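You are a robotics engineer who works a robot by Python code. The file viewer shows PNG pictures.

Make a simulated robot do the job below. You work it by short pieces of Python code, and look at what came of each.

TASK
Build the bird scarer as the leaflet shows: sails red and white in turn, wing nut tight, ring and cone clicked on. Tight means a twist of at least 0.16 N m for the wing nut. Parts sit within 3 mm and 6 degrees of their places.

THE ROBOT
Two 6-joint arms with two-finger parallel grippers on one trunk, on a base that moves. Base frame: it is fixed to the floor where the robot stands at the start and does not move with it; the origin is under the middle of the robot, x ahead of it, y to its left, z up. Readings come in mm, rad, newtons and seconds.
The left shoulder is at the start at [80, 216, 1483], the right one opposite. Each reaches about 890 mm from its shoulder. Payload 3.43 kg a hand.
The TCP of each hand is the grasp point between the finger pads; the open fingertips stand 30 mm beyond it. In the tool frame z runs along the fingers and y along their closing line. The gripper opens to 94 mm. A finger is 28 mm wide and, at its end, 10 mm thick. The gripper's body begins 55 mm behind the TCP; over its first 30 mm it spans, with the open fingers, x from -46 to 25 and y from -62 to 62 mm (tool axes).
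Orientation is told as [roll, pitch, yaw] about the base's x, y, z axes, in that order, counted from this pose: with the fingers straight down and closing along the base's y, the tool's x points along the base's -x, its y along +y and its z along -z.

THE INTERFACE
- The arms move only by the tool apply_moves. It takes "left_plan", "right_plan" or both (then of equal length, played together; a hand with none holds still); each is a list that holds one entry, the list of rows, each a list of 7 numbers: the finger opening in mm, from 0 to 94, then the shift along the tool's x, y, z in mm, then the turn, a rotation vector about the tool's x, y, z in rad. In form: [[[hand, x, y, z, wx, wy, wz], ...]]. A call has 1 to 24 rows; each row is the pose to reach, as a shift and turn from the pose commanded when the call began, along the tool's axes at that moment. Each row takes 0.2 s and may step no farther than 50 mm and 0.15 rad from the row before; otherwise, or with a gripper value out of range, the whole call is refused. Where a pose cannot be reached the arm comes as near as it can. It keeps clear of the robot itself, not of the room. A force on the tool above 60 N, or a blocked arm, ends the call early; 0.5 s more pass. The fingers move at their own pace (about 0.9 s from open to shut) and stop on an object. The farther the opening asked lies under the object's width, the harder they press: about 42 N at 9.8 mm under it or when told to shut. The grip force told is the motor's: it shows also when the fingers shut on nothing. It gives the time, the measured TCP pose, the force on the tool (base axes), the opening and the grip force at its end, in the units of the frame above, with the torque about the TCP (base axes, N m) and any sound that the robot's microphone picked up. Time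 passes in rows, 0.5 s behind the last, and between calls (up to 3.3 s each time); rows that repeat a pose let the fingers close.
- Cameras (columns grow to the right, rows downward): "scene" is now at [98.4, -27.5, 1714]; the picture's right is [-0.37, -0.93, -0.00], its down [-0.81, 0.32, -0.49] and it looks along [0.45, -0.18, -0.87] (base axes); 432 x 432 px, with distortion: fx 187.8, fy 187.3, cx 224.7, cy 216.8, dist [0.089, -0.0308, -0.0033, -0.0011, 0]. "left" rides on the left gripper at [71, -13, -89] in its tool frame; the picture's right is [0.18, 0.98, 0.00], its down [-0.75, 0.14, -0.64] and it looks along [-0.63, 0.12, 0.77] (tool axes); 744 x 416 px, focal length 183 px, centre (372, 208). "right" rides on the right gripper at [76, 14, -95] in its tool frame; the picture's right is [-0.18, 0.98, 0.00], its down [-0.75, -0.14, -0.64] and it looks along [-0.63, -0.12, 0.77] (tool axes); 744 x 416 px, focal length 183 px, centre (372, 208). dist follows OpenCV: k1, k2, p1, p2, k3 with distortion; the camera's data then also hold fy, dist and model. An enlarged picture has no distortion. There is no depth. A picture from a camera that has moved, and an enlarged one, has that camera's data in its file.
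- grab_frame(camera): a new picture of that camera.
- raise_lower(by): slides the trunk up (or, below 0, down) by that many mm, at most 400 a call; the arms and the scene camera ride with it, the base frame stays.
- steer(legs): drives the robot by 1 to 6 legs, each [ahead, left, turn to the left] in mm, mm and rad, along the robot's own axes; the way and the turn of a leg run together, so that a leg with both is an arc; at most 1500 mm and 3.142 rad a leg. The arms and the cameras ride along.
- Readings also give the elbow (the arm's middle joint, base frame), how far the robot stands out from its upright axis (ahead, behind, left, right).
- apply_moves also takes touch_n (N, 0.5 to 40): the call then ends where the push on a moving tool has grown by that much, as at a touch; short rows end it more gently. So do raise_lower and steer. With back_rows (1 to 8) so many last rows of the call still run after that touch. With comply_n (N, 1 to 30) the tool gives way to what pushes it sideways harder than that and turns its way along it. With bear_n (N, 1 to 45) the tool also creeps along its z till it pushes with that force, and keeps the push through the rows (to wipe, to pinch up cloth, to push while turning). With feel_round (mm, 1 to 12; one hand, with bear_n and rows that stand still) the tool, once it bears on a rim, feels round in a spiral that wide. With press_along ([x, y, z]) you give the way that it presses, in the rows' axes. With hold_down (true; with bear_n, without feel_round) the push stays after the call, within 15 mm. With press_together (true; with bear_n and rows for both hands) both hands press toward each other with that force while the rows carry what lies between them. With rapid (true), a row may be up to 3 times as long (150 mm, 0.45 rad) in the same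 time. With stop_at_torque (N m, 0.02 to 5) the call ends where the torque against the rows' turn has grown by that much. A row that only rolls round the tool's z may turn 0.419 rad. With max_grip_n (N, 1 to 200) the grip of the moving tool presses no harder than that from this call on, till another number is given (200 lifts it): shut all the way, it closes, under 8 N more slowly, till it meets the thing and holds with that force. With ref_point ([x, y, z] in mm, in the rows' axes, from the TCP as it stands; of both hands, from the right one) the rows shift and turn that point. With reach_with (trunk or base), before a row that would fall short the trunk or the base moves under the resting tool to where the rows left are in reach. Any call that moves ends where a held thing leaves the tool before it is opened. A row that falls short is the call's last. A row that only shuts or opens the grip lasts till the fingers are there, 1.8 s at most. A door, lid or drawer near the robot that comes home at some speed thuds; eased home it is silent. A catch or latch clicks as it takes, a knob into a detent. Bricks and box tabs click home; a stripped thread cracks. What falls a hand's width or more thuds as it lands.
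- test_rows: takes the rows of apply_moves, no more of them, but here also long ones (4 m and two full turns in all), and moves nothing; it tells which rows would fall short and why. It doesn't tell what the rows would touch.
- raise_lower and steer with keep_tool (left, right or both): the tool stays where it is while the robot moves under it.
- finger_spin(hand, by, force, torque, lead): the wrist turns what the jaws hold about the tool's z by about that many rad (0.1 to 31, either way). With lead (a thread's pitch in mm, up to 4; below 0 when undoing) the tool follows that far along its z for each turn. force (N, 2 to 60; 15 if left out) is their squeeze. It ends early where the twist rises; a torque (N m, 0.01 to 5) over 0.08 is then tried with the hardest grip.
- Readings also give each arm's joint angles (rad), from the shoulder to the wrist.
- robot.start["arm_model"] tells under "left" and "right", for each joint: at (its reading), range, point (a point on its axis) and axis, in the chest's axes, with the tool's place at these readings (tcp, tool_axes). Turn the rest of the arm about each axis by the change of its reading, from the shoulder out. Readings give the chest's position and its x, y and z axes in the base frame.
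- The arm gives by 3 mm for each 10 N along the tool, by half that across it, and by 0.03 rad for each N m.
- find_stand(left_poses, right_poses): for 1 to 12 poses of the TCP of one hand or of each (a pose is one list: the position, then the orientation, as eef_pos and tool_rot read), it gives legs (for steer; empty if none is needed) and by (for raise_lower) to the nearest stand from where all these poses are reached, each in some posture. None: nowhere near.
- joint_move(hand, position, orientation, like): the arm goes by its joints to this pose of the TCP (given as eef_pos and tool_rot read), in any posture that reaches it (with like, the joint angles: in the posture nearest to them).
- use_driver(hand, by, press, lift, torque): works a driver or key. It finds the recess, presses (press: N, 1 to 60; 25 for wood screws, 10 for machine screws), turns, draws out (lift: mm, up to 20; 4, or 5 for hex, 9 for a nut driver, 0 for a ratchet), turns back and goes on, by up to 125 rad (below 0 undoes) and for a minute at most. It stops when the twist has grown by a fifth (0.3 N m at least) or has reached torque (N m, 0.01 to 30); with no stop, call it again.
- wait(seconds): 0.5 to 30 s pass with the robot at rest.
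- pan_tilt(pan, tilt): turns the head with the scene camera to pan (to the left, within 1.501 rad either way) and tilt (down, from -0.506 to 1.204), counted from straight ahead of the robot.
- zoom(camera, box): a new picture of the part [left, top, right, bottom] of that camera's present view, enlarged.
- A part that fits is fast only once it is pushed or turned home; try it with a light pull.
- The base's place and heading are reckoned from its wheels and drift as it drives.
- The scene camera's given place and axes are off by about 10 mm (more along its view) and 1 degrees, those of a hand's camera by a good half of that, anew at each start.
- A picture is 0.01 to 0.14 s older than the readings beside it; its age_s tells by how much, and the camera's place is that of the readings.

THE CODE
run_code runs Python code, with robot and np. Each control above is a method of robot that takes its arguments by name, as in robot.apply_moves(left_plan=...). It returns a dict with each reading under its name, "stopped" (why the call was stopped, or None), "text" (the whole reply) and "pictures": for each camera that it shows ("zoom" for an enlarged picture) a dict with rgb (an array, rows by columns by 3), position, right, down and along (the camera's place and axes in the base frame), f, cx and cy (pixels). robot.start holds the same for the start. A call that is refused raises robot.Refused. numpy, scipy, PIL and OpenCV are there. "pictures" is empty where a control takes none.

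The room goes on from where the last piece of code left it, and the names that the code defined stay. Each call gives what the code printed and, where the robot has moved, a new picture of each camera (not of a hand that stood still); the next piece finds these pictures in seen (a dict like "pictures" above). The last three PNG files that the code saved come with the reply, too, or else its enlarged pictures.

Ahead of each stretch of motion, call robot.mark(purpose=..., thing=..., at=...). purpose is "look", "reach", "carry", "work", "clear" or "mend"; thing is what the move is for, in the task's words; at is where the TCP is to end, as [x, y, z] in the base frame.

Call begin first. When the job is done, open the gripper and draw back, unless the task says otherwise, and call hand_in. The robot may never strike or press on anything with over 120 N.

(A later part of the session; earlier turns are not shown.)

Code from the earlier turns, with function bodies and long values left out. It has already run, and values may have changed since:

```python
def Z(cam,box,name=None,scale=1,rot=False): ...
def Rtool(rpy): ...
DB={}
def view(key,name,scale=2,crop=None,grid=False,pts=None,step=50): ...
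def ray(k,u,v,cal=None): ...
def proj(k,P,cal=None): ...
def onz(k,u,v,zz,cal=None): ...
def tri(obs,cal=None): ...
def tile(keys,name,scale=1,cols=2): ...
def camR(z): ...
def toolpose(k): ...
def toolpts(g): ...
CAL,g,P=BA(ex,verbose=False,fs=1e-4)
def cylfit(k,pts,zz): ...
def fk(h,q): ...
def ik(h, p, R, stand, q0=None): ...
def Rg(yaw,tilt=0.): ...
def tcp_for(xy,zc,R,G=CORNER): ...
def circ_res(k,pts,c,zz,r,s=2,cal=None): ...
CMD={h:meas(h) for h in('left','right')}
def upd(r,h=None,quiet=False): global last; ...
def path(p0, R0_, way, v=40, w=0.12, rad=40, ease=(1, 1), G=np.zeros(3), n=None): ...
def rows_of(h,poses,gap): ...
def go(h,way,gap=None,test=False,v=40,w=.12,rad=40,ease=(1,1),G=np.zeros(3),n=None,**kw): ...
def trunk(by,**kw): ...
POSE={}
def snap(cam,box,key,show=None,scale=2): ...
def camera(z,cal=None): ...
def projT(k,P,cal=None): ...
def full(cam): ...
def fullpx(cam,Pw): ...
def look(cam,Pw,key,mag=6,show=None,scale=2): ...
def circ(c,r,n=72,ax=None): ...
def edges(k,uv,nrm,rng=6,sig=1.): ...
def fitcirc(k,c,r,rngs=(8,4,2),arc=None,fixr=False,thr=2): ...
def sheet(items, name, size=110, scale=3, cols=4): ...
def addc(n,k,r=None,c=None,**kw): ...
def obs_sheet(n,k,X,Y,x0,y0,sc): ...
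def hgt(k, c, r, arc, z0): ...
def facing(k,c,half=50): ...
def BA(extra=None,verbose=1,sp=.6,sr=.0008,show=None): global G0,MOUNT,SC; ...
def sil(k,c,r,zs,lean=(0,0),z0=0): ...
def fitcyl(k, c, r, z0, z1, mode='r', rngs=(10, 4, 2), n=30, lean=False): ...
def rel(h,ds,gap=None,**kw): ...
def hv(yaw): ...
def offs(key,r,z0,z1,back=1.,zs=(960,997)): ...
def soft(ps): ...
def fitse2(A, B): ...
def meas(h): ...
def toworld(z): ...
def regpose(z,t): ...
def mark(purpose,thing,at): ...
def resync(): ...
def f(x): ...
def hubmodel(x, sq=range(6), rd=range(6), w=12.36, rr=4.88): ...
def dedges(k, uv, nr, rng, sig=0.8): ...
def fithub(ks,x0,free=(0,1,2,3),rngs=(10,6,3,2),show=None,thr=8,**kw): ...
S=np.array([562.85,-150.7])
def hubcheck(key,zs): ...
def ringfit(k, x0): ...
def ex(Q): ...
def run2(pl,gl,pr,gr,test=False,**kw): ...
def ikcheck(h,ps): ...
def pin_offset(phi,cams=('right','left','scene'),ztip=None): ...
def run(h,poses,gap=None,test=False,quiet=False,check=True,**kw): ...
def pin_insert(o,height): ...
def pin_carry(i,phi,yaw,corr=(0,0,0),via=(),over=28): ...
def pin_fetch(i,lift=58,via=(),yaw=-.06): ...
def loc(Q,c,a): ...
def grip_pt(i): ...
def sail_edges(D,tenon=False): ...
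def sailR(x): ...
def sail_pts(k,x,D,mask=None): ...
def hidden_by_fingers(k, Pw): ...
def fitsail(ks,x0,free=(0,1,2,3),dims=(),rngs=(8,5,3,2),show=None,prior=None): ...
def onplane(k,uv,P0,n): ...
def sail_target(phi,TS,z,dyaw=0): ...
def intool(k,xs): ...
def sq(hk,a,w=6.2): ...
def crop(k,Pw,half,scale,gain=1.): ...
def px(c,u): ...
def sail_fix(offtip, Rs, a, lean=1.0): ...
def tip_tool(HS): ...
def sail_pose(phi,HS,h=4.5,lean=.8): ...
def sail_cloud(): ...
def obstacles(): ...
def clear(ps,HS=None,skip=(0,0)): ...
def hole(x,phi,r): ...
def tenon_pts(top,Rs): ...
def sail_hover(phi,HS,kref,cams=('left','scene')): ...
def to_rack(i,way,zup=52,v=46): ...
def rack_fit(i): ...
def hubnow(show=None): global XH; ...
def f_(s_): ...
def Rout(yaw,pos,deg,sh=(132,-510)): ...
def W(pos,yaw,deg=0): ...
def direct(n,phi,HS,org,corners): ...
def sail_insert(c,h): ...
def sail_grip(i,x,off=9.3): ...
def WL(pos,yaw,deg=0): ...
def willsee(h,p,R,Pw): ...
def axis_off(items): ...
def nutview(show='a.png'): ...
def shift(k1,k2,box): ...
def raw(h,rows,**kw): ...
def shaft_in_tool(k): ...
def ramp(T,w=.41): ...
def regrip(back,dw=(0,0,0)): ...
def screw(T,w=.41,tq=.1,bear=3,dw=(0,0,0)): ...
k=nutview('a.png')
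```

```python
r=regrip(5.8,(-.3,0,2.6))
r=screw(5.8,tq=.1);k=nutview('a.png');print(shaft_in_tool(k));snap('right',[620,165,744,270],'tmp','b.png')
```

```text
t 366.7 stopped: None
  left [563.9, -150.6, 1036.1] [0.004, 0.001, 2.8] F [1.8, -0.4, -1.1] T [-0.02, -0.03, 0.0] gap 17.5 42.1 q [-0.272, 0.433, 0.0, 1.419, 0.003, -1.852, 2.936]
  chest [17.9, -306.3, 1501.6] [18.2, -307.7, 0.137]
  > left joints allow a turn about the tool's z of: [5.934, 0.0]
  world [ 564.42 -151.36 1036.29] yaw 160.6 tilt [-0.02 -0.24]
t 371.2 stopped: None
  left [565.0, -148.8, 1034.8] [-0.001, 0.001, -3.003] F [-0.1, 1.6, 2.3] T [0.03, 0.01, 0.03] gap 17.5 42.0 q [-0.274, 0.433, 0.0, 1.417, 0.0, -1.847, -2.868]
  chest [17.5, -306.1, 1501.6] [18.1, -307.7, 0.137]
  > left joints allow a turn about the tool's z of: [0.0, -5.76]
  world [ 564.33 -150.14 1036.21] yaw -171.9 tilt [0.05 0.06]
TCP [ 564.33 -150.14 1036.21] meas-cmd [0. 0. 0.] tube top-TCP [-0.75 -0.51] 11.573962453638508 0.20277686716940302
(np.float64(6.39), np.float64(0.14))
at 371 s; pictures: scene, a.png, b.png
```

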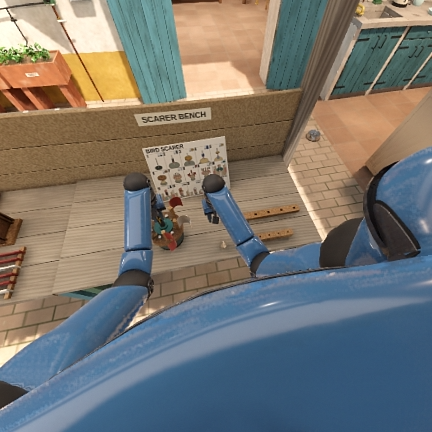

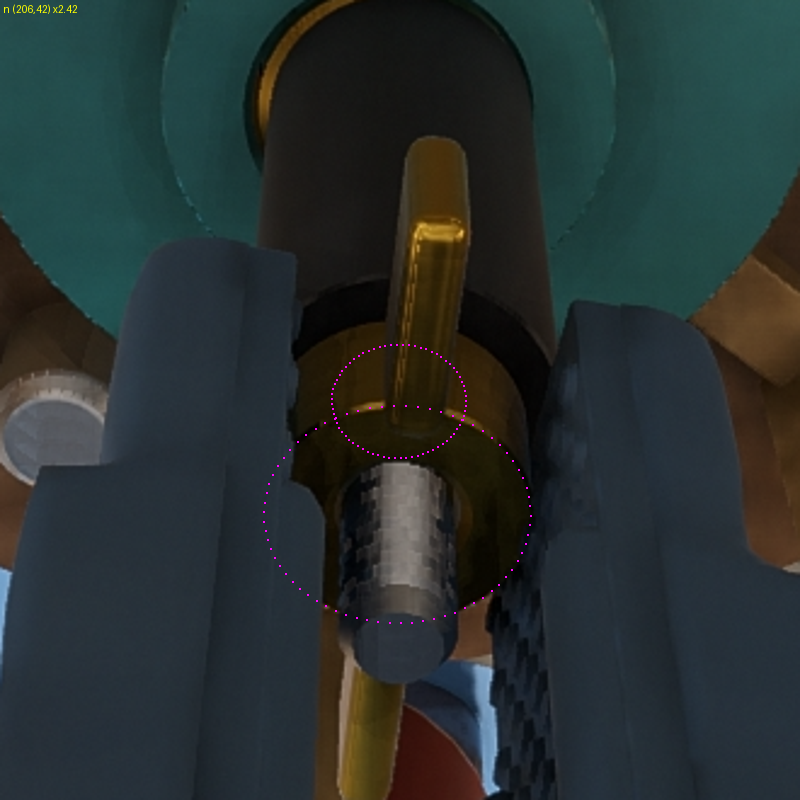

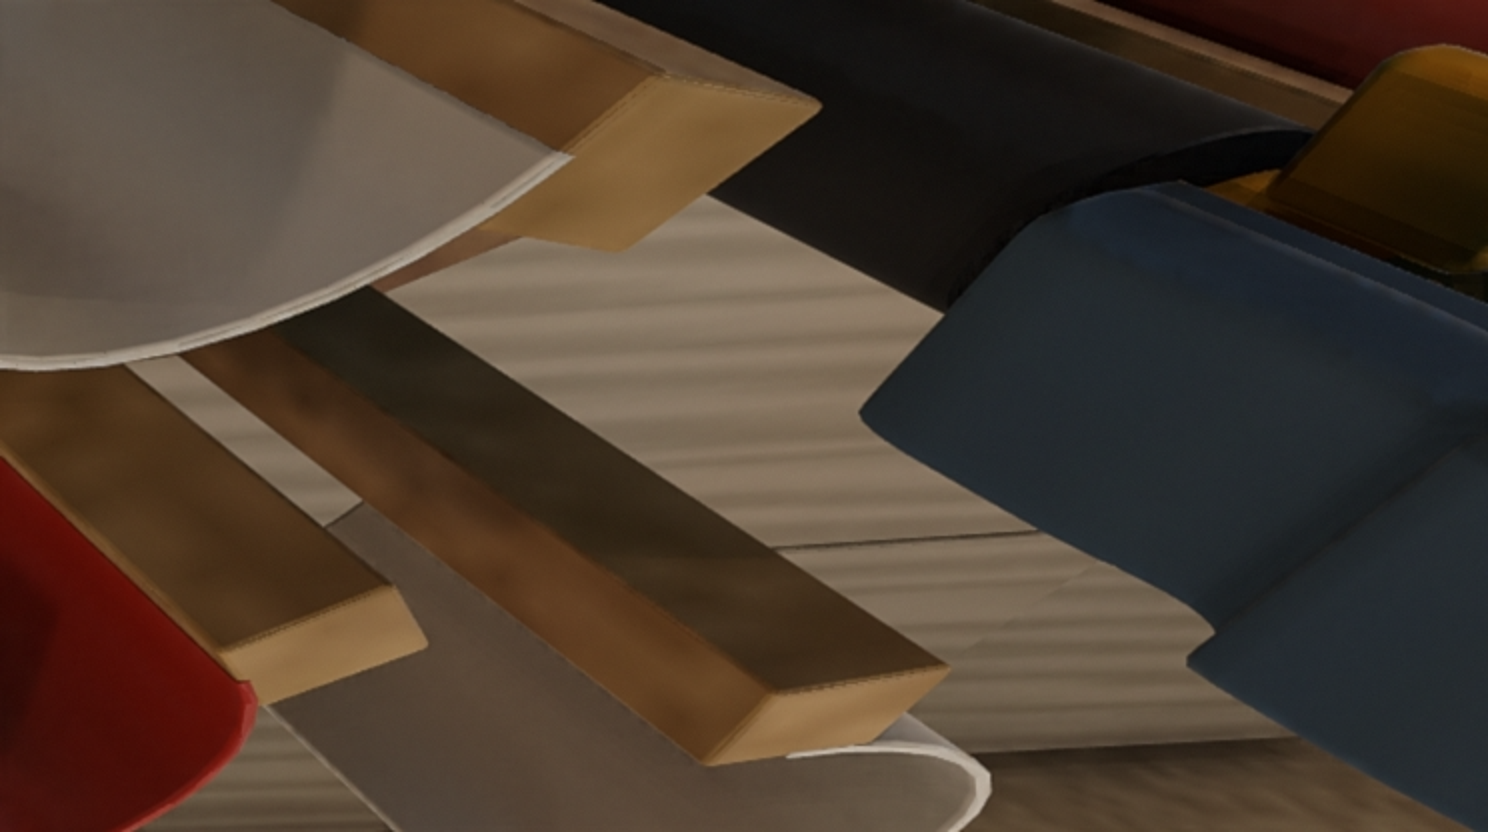

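```python
r=regrip(5.8,(-.1,0,1.3))
def screw_a(ang,tq,bear=3):
    rows=[[6,0,0,0,0,0,t] for t in ang]
    t=robot.test_rows(left_plan=[[[float(v) for v in r_] for r_ in rows]])['text'];assert 'every row' in t,t
    return raw('left',rows,bear_n=bear,stop_at_torque=tq)
ang=np.r_[.15,.45,np.linspace(.85,2.85,6),np.linspace(3.1,5.7,14),5.8];print(len(ang))
r=screw_a(ang,.08);k=nutview('a.png');print(shaft_in_tool(k));snap('right',[620,165,744,270],'tmp','b.png')
```

```text
t 376.9 stopped: None
  left [563.7, -150.7, 1036.4] [0.002, 0.005, 2.804] F [-1.2, 0.2, 0.2] T [0.01, 0.01, 0.0] gap 16.7 40.9 q [-0.272, 0.431, 0.0, 1.421, 0.003, -1.848, 2.939]
  chest [17.4, -306.2, 1501.6] [18.1, -307.7, 0.137]
  > left joints allow a turn about the tool's z of: [5.934, 0.0]
  world [ 563.89 -151.43 1036.39] yaw 160.8 tilt [ 0.23 -0.2 ]
23
t 379.9 stopped: stopped in row 12 (left hand): the torque grew by the amount asked; the commanded pose is now the measured one
  left [562.7, -149.7, 1034.1] [-0.002, -0.002, -0.44] F [0.0, -0.6, 0.5] T [0.0, -0.01, -0.14] gap 16.7 40.1 q [-0.274, 0.431, 0.0, 1.419, 0.002, -1.848, -0.305]
  chest [17.5, -306.2, 1501.6] [18.2, -307.7, 0.137]
  > left joints allow a turn about the tool's z of: [2.618, -3.316]
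  > stopped in row 12 (left hand): the torque grew by the amount asked; the commanded pose is now the measured one
  world [ 562.24 -151.46 1034.71] yaw -25.0 tilt [ 0.06 -0.15]
TCP [ 562.24 -151.46 1034.71] meas-cmd [0. 0. 0.] tube top-TCP [-1.26 -0.05] 11.21963929301885 0.30294339765341394
(np.float64(7.11), np.float64(0.21))
at 380 s; pictures: scene, left, a.png, b.png
```

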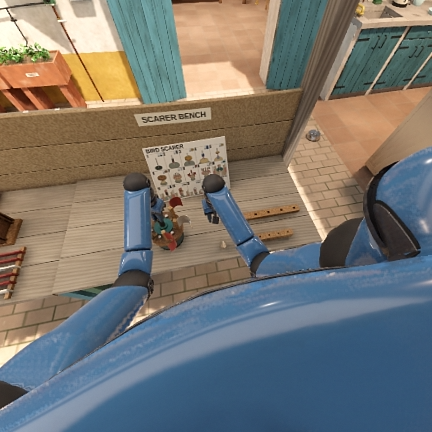

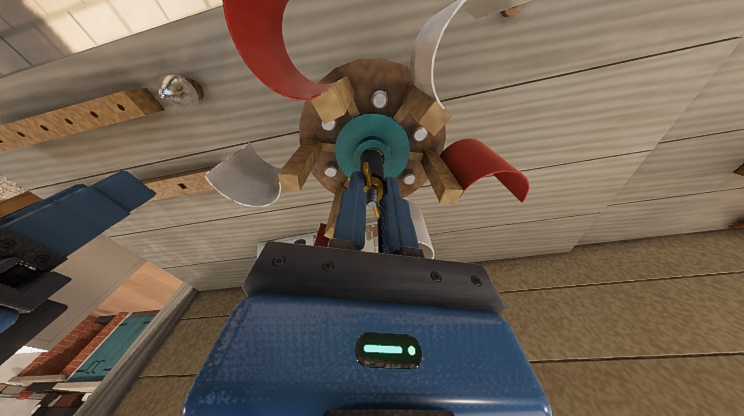

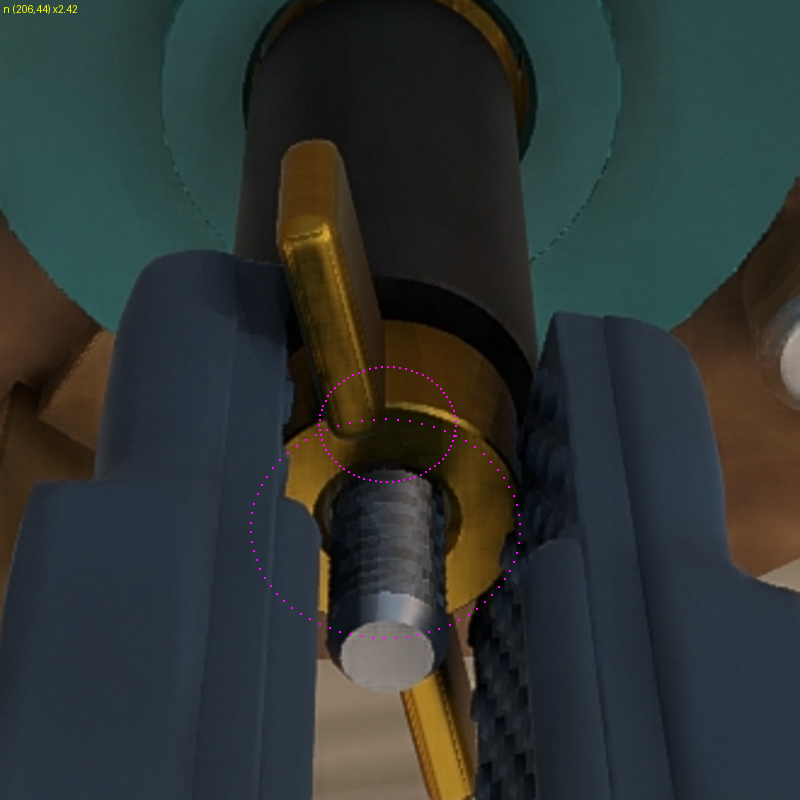

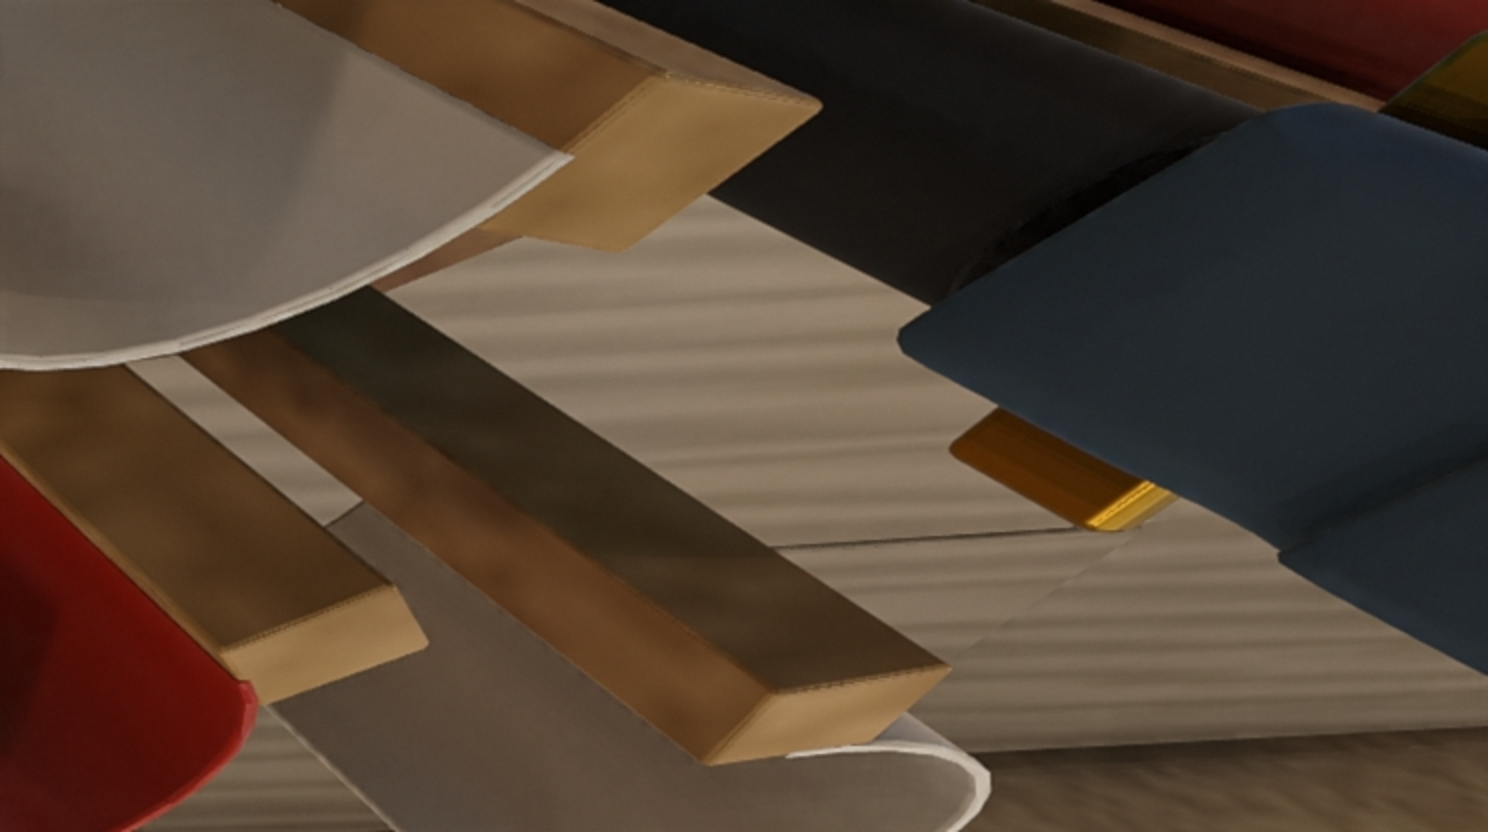

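```python
look('scene',np.r_[S,950],'sn7')
ang=np.arange(1,21)*.025
r=screw_a(ang,.37,bear=5);print(r['text'][-400:])
k=nutview('a.png');look('scene',np.r_[S,950],'sn8',show='b.png')
```

```text
t 385.3 stopped: stopped in row 17 (left hand): the torque grew by the amount asked; the commanded pose is now the measured one
  left [562.7, -149.7, 1034.0] [0.003, -0.006, -0.791] F [0.3, -0.5, 1.8] T [0.03, 0.0, -0.06] gap 16.8 41.2 q [-0.274, 0.429, 0.0, 1.422, 0.002, -1.845, -0.658]
  chest [17.5, -306.2, 1501.5] [18.2, -307.7, 0.137]
  > left joints allow a turn about the tool's z of: [2.269, -3.665]
  > stopped in row 17 (left hand): the torque grew by the amount asked; the commanded pose is now the measured one
  world [ 562.98 -150.72 1035.48] yaw -45.1 tilt [ 0.36 -0.12]
-3.665]
trunk travel left (down, up): [-833.0, 7.0]
robot x, y, heading: [18.2, -307.7, 0.137]
stands out: [616.0, 375.0, 373.0, 369.0]
chest position: [17.5, -306.2, 1501.5]
chest axes: [[0.9904, 0.1382, -0.0001], [-0.1382, 0.9904, 0.0], [0.0001, 0.0, 1.0]]
head pan, tilt: [-0.38, 1.059]
stopped in row 17 (left hand): the torque grew by the amount asked; the commanded pose is now the measured one
TCP [ 562.98 -150.72 1035.48] meas-cmd [0. 0. 0.] tube top-TCP [-0.21 -0.08] 11.505584787495351 0.4070911157136838
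at 385 s; pictures: scene, left, a.png, b.png
```

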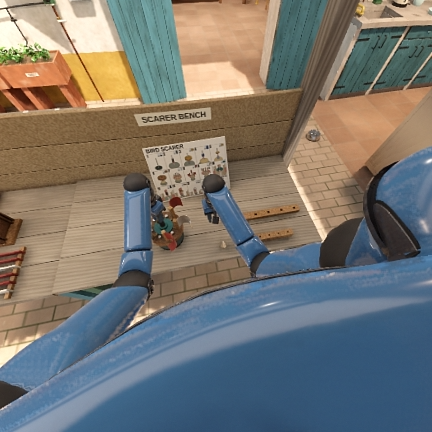

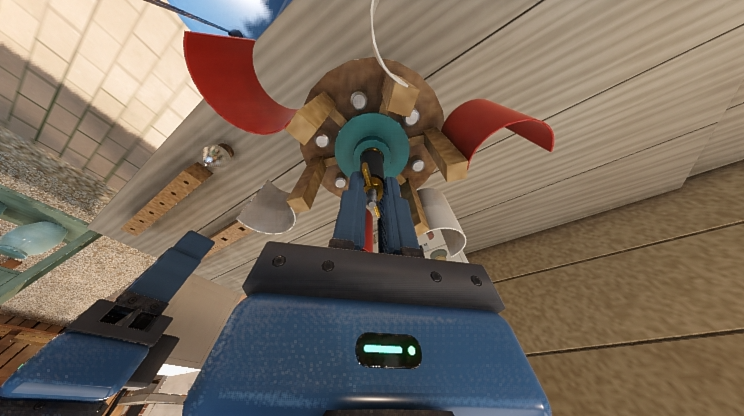

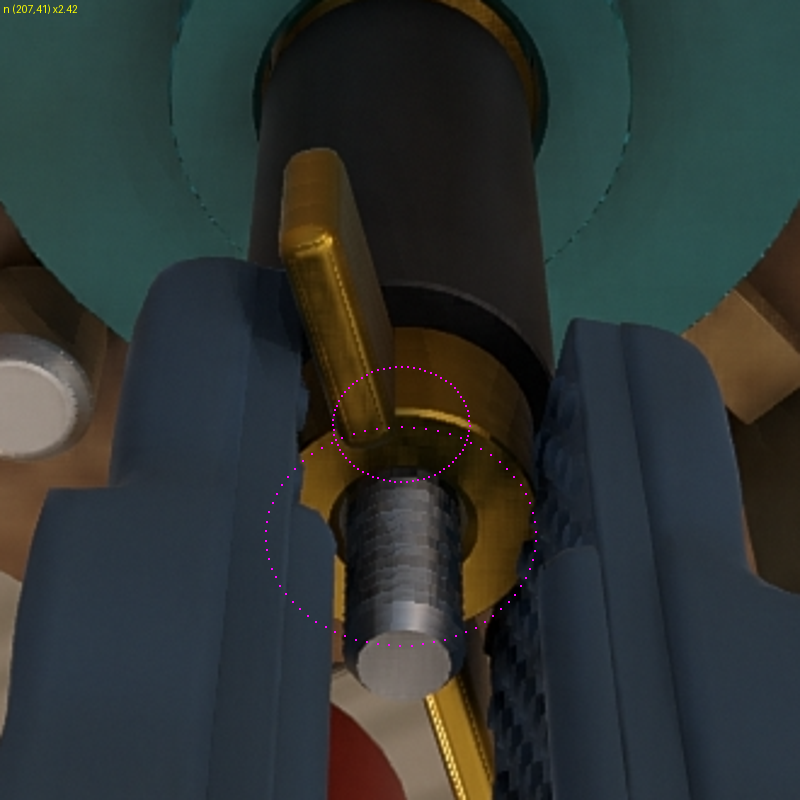

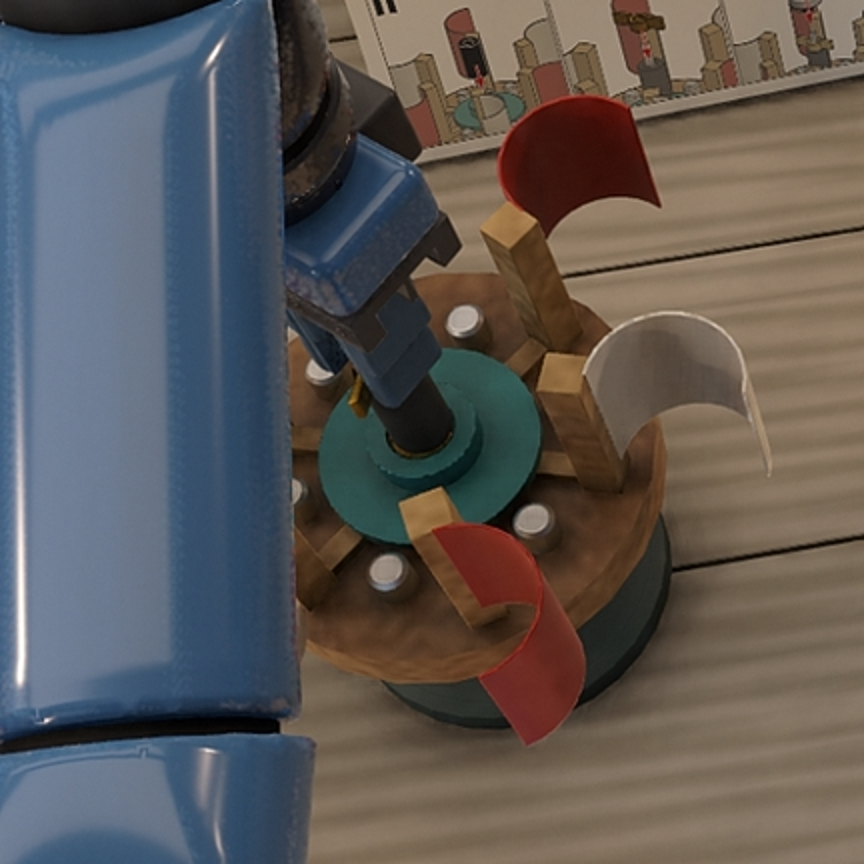

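```python
r=raw('left',[[6,0,0,0,0,0,t] for t in (.02,.04,.06,.07,.07,.07)])
print([l for l in r['text'].split('\n') if 'left' in l and ('torque' in l or 'force' in l)])
```

```text
t 386.5 stopped: None
  left [562.8, -149.7, 1034.0] [0.0, -0.003, -0.826] F [-2.9, -0.6, 0.3] T [-0.02, -0.03, 0.89] gap 16.8 42.1 q [-0.274, 0.433, 0.0, 1.415, 0.002, -1.845, -0.691]
  chest [16.8, -307.8, 1501.7] [18.1, -307.7, 0.137]
  > left joints allow a turn about the tool's z of: [2.269, -3.665]
  world [ 562.84 -150.89 1034.81] yaw -47.1 tilt [ 0.12 -0.13]
['left_wrist_force: [-2.9, -0.6, 0.3]', 'left_mean force: [-3.33, -0.16, 0.29]', 'left_ft_torque: [-0.02, -0.03, 0.89]', 'left_gripper_force: 42.1']
at 387 s; pictures: scene
```

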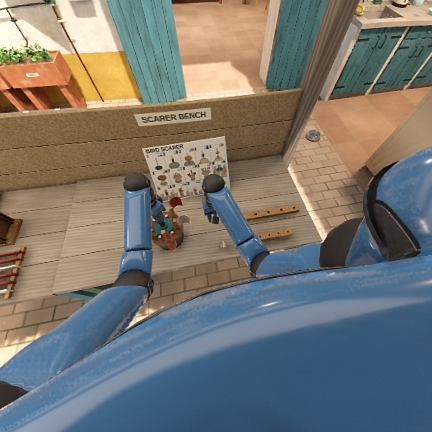

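```python
mark('clear','wing nut',np.r_[S,1074])
p,R=CMD['left']
for w_ in ([545,75,1062],[520,80,1062]):
  for yw in (-.83,-.5): print(w_,yw,willsee('left',*WL(w_,yw),np.r_[S,1029]),willsee('left',*WL(w_,yw),np.r_[S,1060]))
Rw=Rg(-.83)
ps=[(p,R)]+path(p,R,[(np.r_[p[:2],1077],R),WL([535,80,1062],-.83)],v=34,rad=12)
ikcheck('left',ps);print([q[0].round(0) for q in ps[:6]])
r=run('left',ps,gap=44)
look('left',np.r_[S,1005],'lc0',mag=5,show='a.png');snap('right',[620,165,744,270],'rn5','b.png');look('scene',np.r_[S,950],'sn9',show='c.png')
```

```text
[545, 75, 1062] -0.83 [252.58 276.25] [240.51 298.67]
[545, 75, 1062] -0.5 [197.16 248.49] [175.82 272.18]
[520, 80, 1062] -0.83 [266.46 284.33] [256.43 306.19]
[520, 80, 1062] -0.5 [211.7  260.81] [193.65 284.06]
ik max err 0.0 j6 min -1.98 j7 -1.17 -0.69 elbow 1.42
[array([ 563., -151., 1035.]), array([ 563., -151., 1045.]), array([ 563., -151., 1067.]), array([ 560., -126., 1075.]), array([ 556.,  -96., 1073.]), array([ 553.,  -66., 1071.])]
t 390.5 stopped: None
  left [545.6, 82.4, 1062.5] [0.0, -0.004, -0.861] F [0.2, -0.4, 0.5] T [-0.01, 0.01, 0.02] gap 43.8 0.1 q [0.192, 0.461, 0.0, 1.463, 0.003, -1.92, -1.19]
  chest [17.6, -306.3, 1502.3] [18.2, -307.7, 0.137]
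  > left joints allow a turn about the tool's z of: [1.745, -4.189]
  world [ 544.58   81.24 1062.5 ] meas-cmd [9.58 1.24 0.5 ] [-0.17 -0.15 -1.6 ]
at 391 s; pictures: scene, left, a.png, b.png, c.png
```

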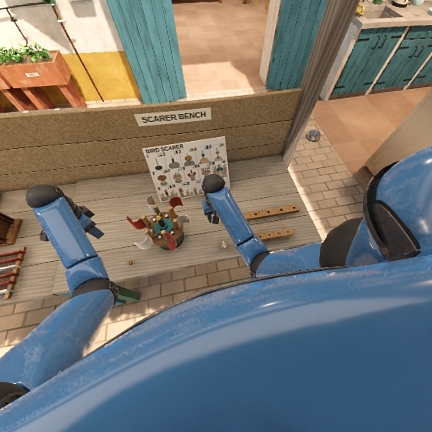

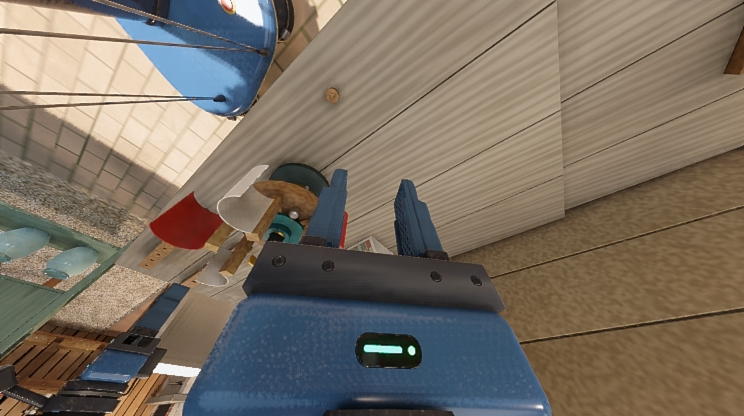

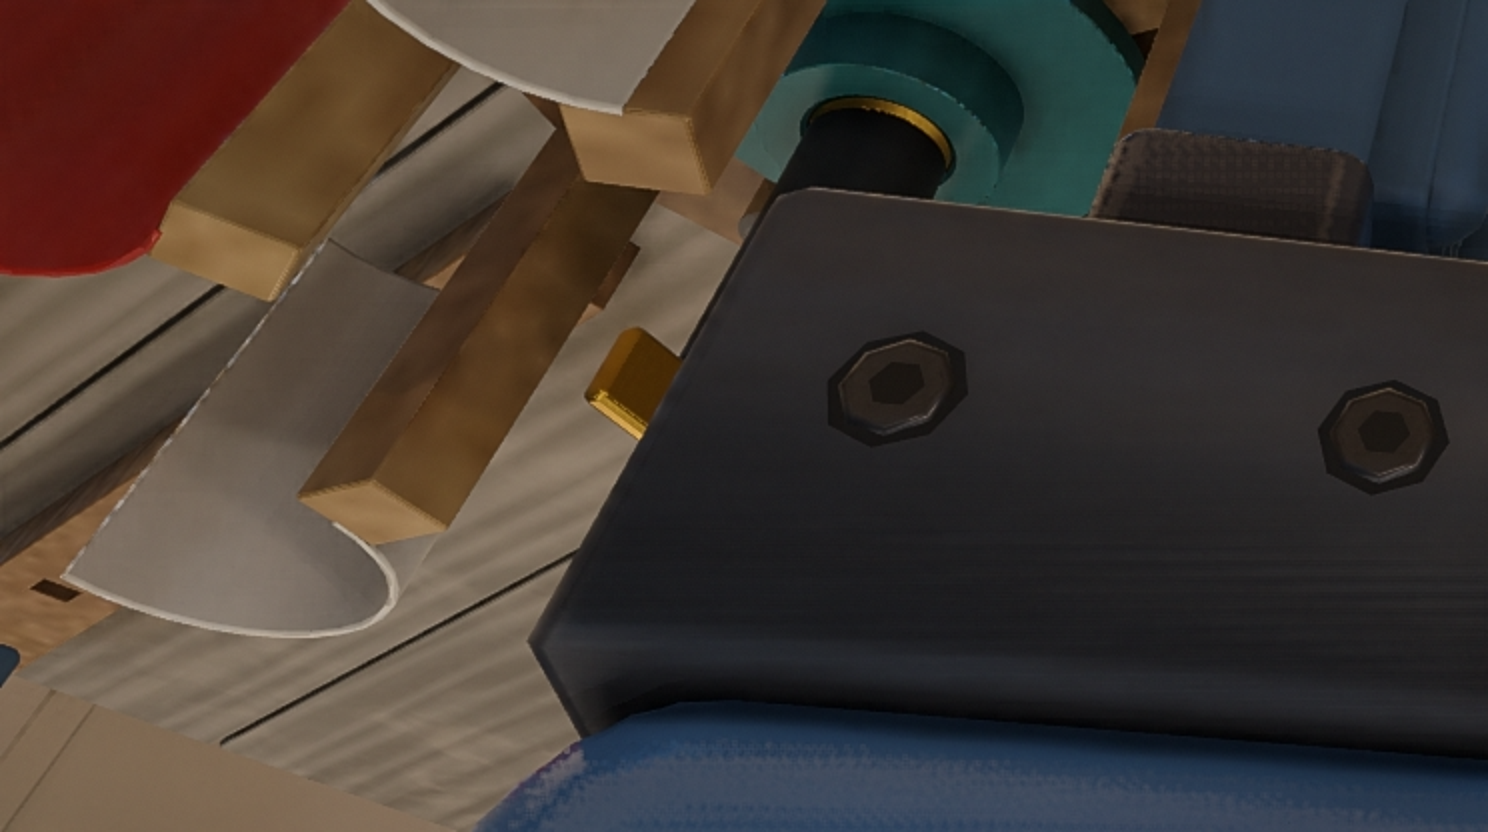

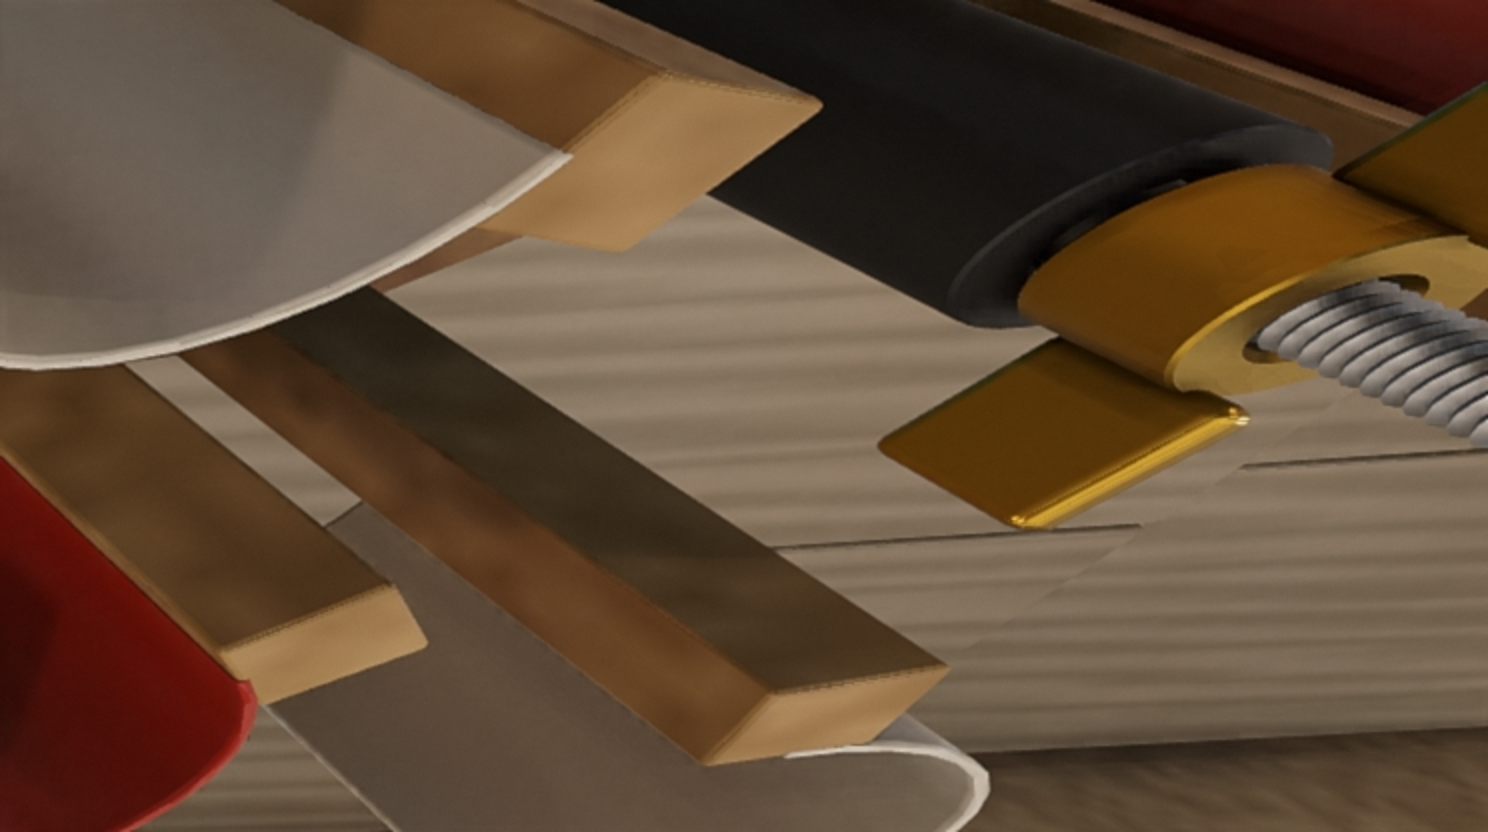

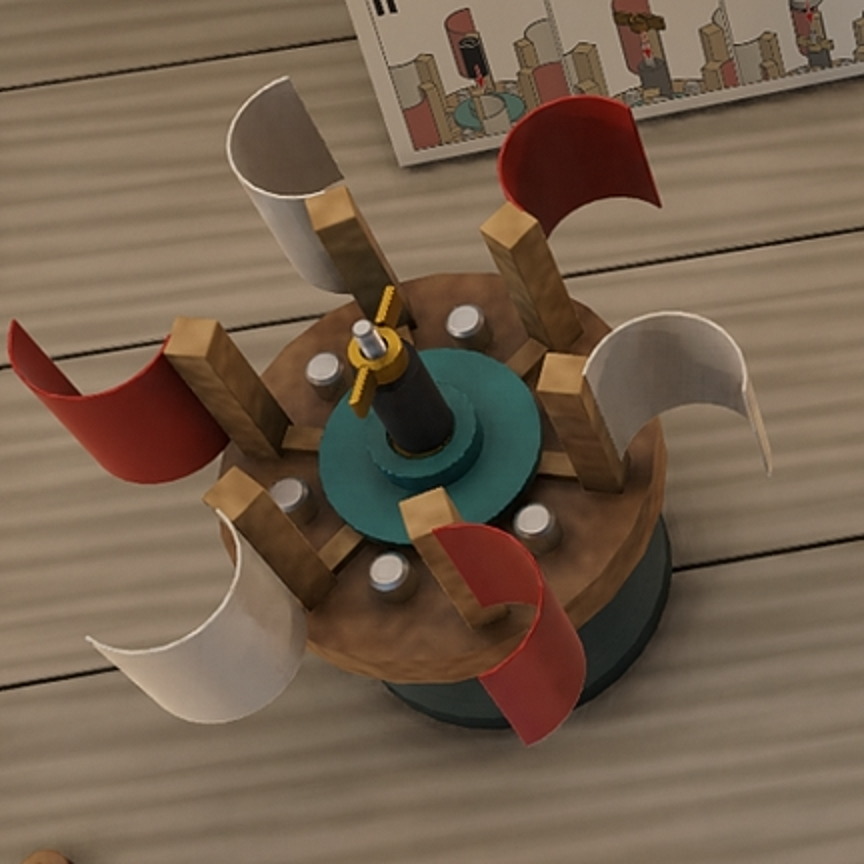

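```python
CMD['left']=POSE[full('left')['pid']]
C=P['conetip'].copy()
look('left',C-[0,0,25],'lcone2',mag=6);look('scene',C-[0,0,25],'scone2');look('right',C-[0,0,25],'rcone2',mag=6)
its=[]
for k in ('l6cone','r35b','lcone2','lt1','rcone2','scone2'):
    uv=proj(k,np.vstack([circ(np.r_[C[:2],z],22) for z in (800,860)]));its.append((k,np.r_[C[:2],830],[np.array([np.r_[C[:2],z] for z in range(800,861,10)])],k,int(np.ptp(uv,axis=0).max()*1.1)))
    print(k,camera(k)[0].round(0))
sheet(its,'a.png',size=140,scale=4,cols=3)
```

```text
l6cone [434. -81. 875.]
r35b [ 281. -970. 1139.]
lcone2 [ 474.  137. 1166.]
lt1 [ 647.   55. 1172.]
rcone2 [ 437. -378. 1117.]
scone2 [ 110. -318. 1734.]
at 391 s; pictures: a.png
```

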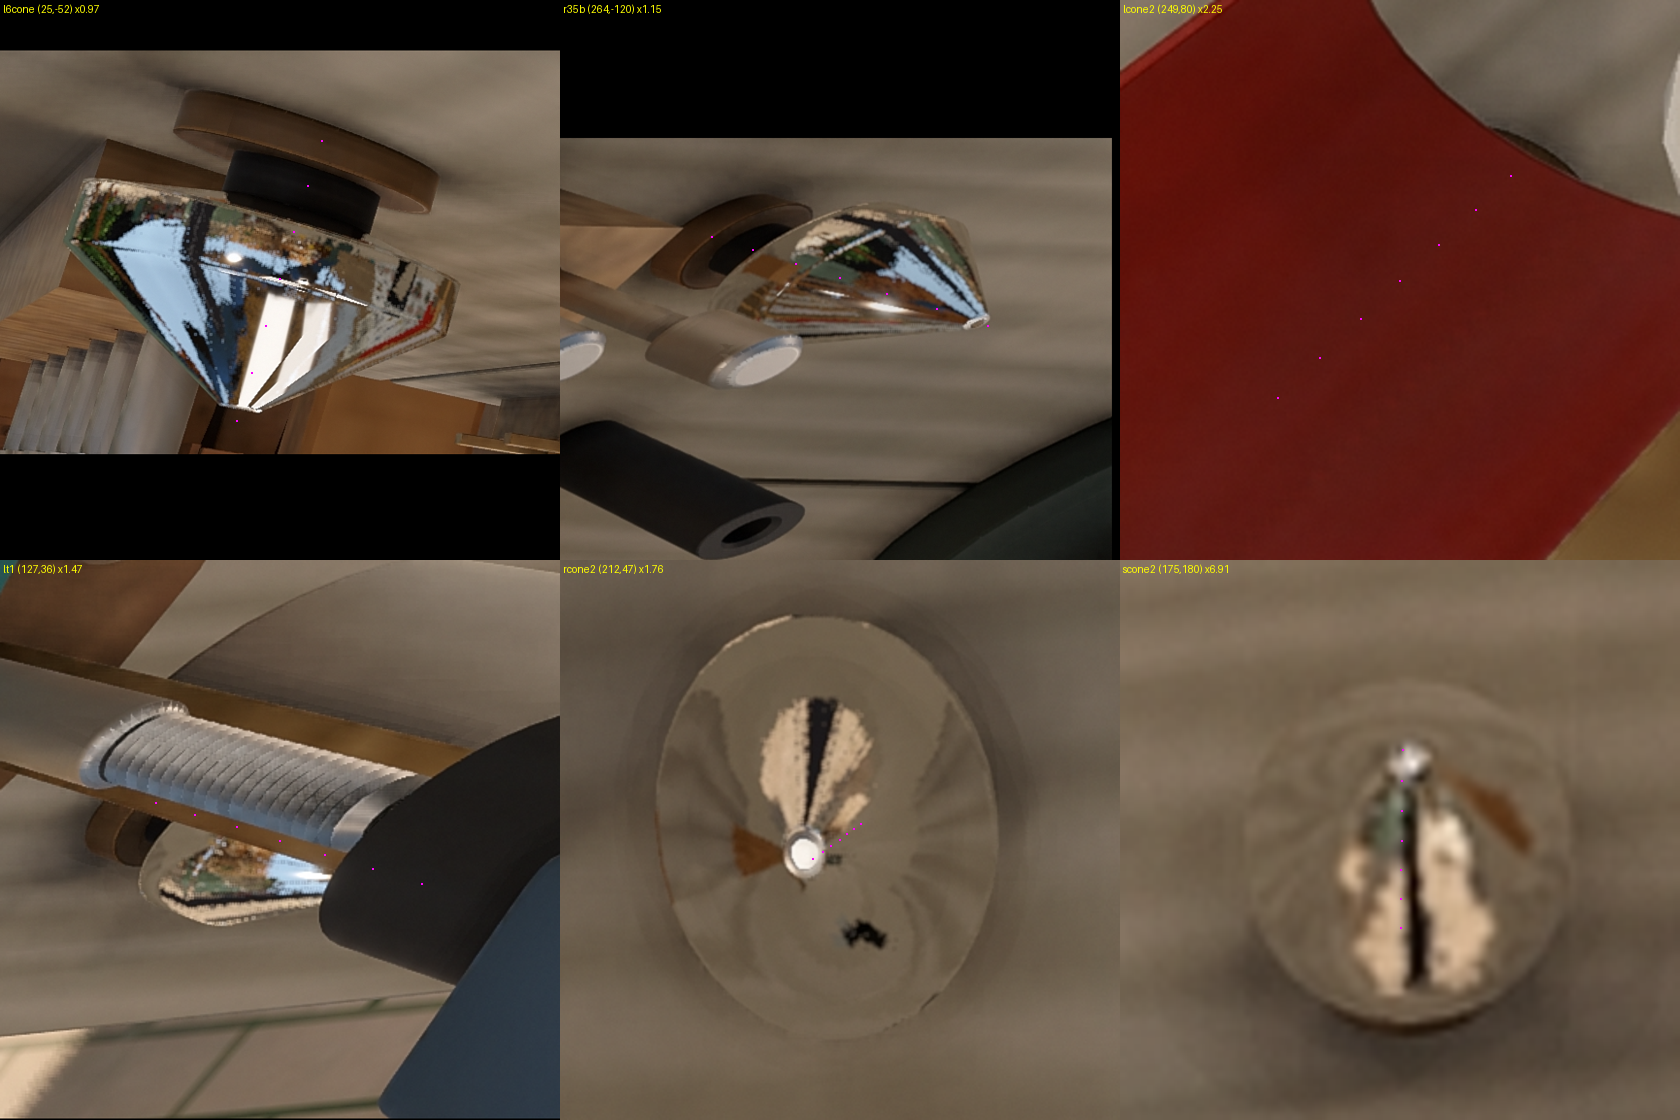

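```python
k='l6cone';d=C-camera(k)[0];d[2]=0;d/=np.linalg.norm(d);t=np.array([-d[1],d[0],0])
for nm,uv in [('disc bot L',(184,93)),('disc top L',(173,131)),('disc bot R',(439,177)),('disc top R',(429,212)),('sock bot L',(232,152)),('sock bot R',(380,197)),('band bot L',(84,180)),('band top L',(66,238)),('band bot R',(461,282)),('band top R',(446,337)),('tip L',(220,405)),('tip R',(262,412))]:
    Q=onplane(k,np.array(uv)/.97+[25,-52],C,d);print(nm,round(t@(Q-C),1),round(Q[2],1))
for k in ('rcone1','rcone2'):
    c,r_,e=fitcirc(k,np.r_[C[:2],830],19.5,rngs=(16,6,2));print(k,c,r_,e)
```

```text
disc bot L -14.2 799.6
disc top L -14.1 807.4
disc bot R 13.7 799.2
disc top R 13.7 807.4
sock bot L -8.3 807.8
sock bot R 7.8 807.5
band bot L -20.1 821.1
band top L -20.0 832.3
band bot R 19.8 820.5
band top R 19.9 833.5
tip L -2.2 857.3
tip R 2.1 857.2
rcone1 [ 446.3  -409.85  830.  ] 20.498913379577125 0.22533747270554377
rcone2 [ 446.29 -410.01  830.  ] 20.328371739219673 0.41524222160867486
at 391 s; pictures: none, as the robot has not moved
```

```python
k='rcone1'
print(onplane(k,np.array([171,541])/2,np.r_[C[:2],800],np.array([0,0,1.])))
z=full('right');DB['_rr']=z
for uv,zz in [((306,93),800),((302,64),800),((303,93),830),((298,63),830)]: print(onplane('_rr',np.array(uv,float),np.r_[C[:2],zz],np.array([0,0,1.])))
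print(CMD['right'][0],POSE[z['pid']][0])
C=np.array([446.3,-409.9,857.3]);p,R=CMD['right'];Rn=Rg(0.)
ps=soft(path(p,R,[(np.r_[C[:2],935],Rn),(np.r_[C[:2],896],Rn)],v=32,rad=20));ikcheck('right',ps);clear(ps)
```

```text
[ 458.1  -480.22  800.  ]
[ 460.9  -488.81  800.  ]
[ 427.94 -480.05  800.  ]
[ 457.85 -482.34  830.  ]
[ 426.91 -474.88  830.  ]
[ 510. -388. 1022.] [ 511.39 -391.1  1022.4 ]
ik max err 0.0 j6 min -1.91 j7 0.31 0.32 elbow 1.62
{'sail-49': (np.float64(136.7), 0), 'sail70': (np.float64(238.5), 7), 'sail190': (np.float64(141.0), 2), 'sail130': (np.float64(221.8), 7), 'sail10': (np.float64(201.3), 0), 'sail250': (np.float64(63.4), 2), 'shaft': (np.float64(177.0), 0), 'pins': (np.float64(154.8), 7), 'hub': (np.float64(126.7), 7)}
at 391 s; pictures: none, as the robot has not moved
```

```python
ps=[(q[0]-np.array([.7,-1.5,0])*min(1,(i+1)/3),q[1]) for i,q in enumerate(ps)]
mark('reach','cone',np.r_[C[:2],846])
r=run('right',ps,gap=58)
look('right',C-[0,0,20],'rc3',mag=5)
pr,Rr=POSE[DB['rc3']['pid']];print(pr)
ctip,rt,e=fitcirc('rc3',C,2.3,rngs=(14,6,2));print('tip',ctip,rt,e)
cb,rb,e=fitcirc('rc3',np.r_[C[:2],821],20,rngs=(14,6,2),arc=(110,250),fixr=True);print('band bottom',cb,e)
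sheet([('rc3',C-[0,0,20],[circ(ctip,rt),circ(cb,20),circ(np.r_[cb[:2],833],20)],'c',400)],'a.png',size=200,scale=4)
```

```text
t 392.4 stopped: None
  right [448.6, -407.8, 896.8] [-0.005, 0.001, -0.004] F [0.2, -0.5, -0.2] T [0.0, -0.02, -0.02] gap 57.5 0.1 q [-0.164, -0.047, 0.0, 1.62, -0.003, -1.574, 0.307]
  chest [17.4, -306.5, 1502.3] [18.2, -307.7, 0.137]
  > right joints allow a turn about the tool's z of: [2.618, -3.316]
  world [ 449.12 -409.26  896.8 ] meas-cmd [ 3.52 -0.86  0.8 ] [-0.29  0.06 -0.05]
[ 448.85 -409.3   896.5 ]
tip [ 445.59 -408.88  857.3 ] 3.2571885127911706 0.5093506965806355
band bottom [ 447.35 -407.51  821.  ] 0.1792775669185062
at 392 s; pictures: scene, right, a.png
```

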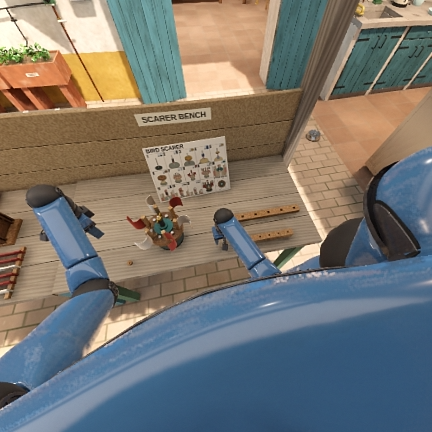

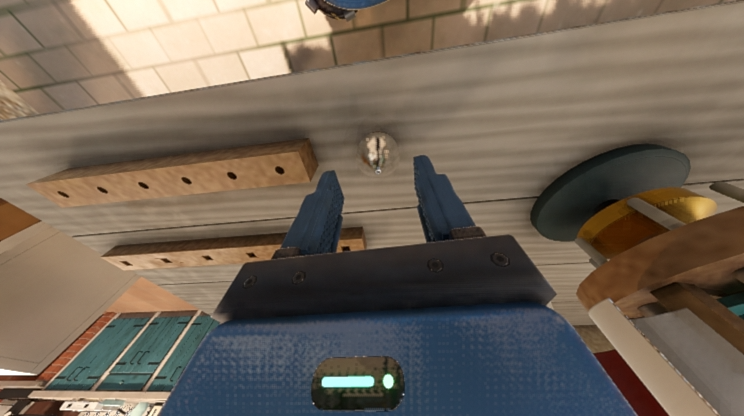

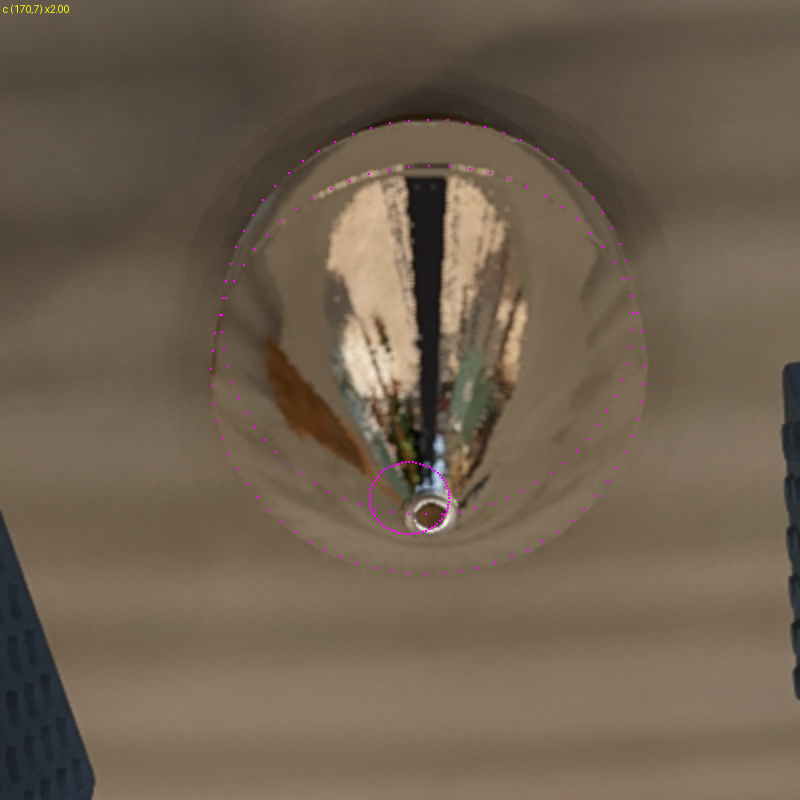

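```python
p,R=CMD['right'];g=np.r_[p[:2]+[.3,1.3],846.]
ps=soft(path(p,R,[(np.r_[g[:2],882],R),(g,R)],v=16,rad=8))
r=run('right',ps+[ps[-1]],gap=[58]*len(ps)+[28])
pr,Rr=POSE[full('right')['pid']];look('right',pr-[0,0,14],'rc4',mag=4)
cb,rb,e=fitcirc('rc4',np.r_[pr[:2],821],20,rngs=(16,6,2),arc=(125,240),fixr=True);print('band bottom',cb,e,Rr.T@(cb-pr))
sheet([('rc4',pr-[0,0,12],[circ(cb,20),circ(np.r_[cb[:2],833],20),circ(np.r_[cb[:2],857.3],2.2)],'c',400)],'a.png',size=200,scale=4)
```

```text
t 394.7 stopped: None
  right [446.2, -408.2, 845.6] [-0.005, 0.001, -0.004] F [1.0, -0.2, -0.8] T [-0.03, 0.01, -0.01] gap 38.3 41.4 q [-0.168, -0.019, 0.0, 1.428, -0.002, -1.408, 0.311]
  chest [17.6, -306.4, 1502.3] [18.2, -307.7, 0.137]
  > right joints allow a turn about the tool's z of: [2.618, -3.316]
  world [ 446.72 -409.67  845.6 ] meas-cmd [ 0.82 -2.57 -0.4 ] [-0.29  0.06 -0.05]
band bottom [ 445.83 -409.42  821.  ] 0.14445217919953612 [ 0.89  0.01 24.8 ]
at 395 s; pictures: scene, right, a.png
```

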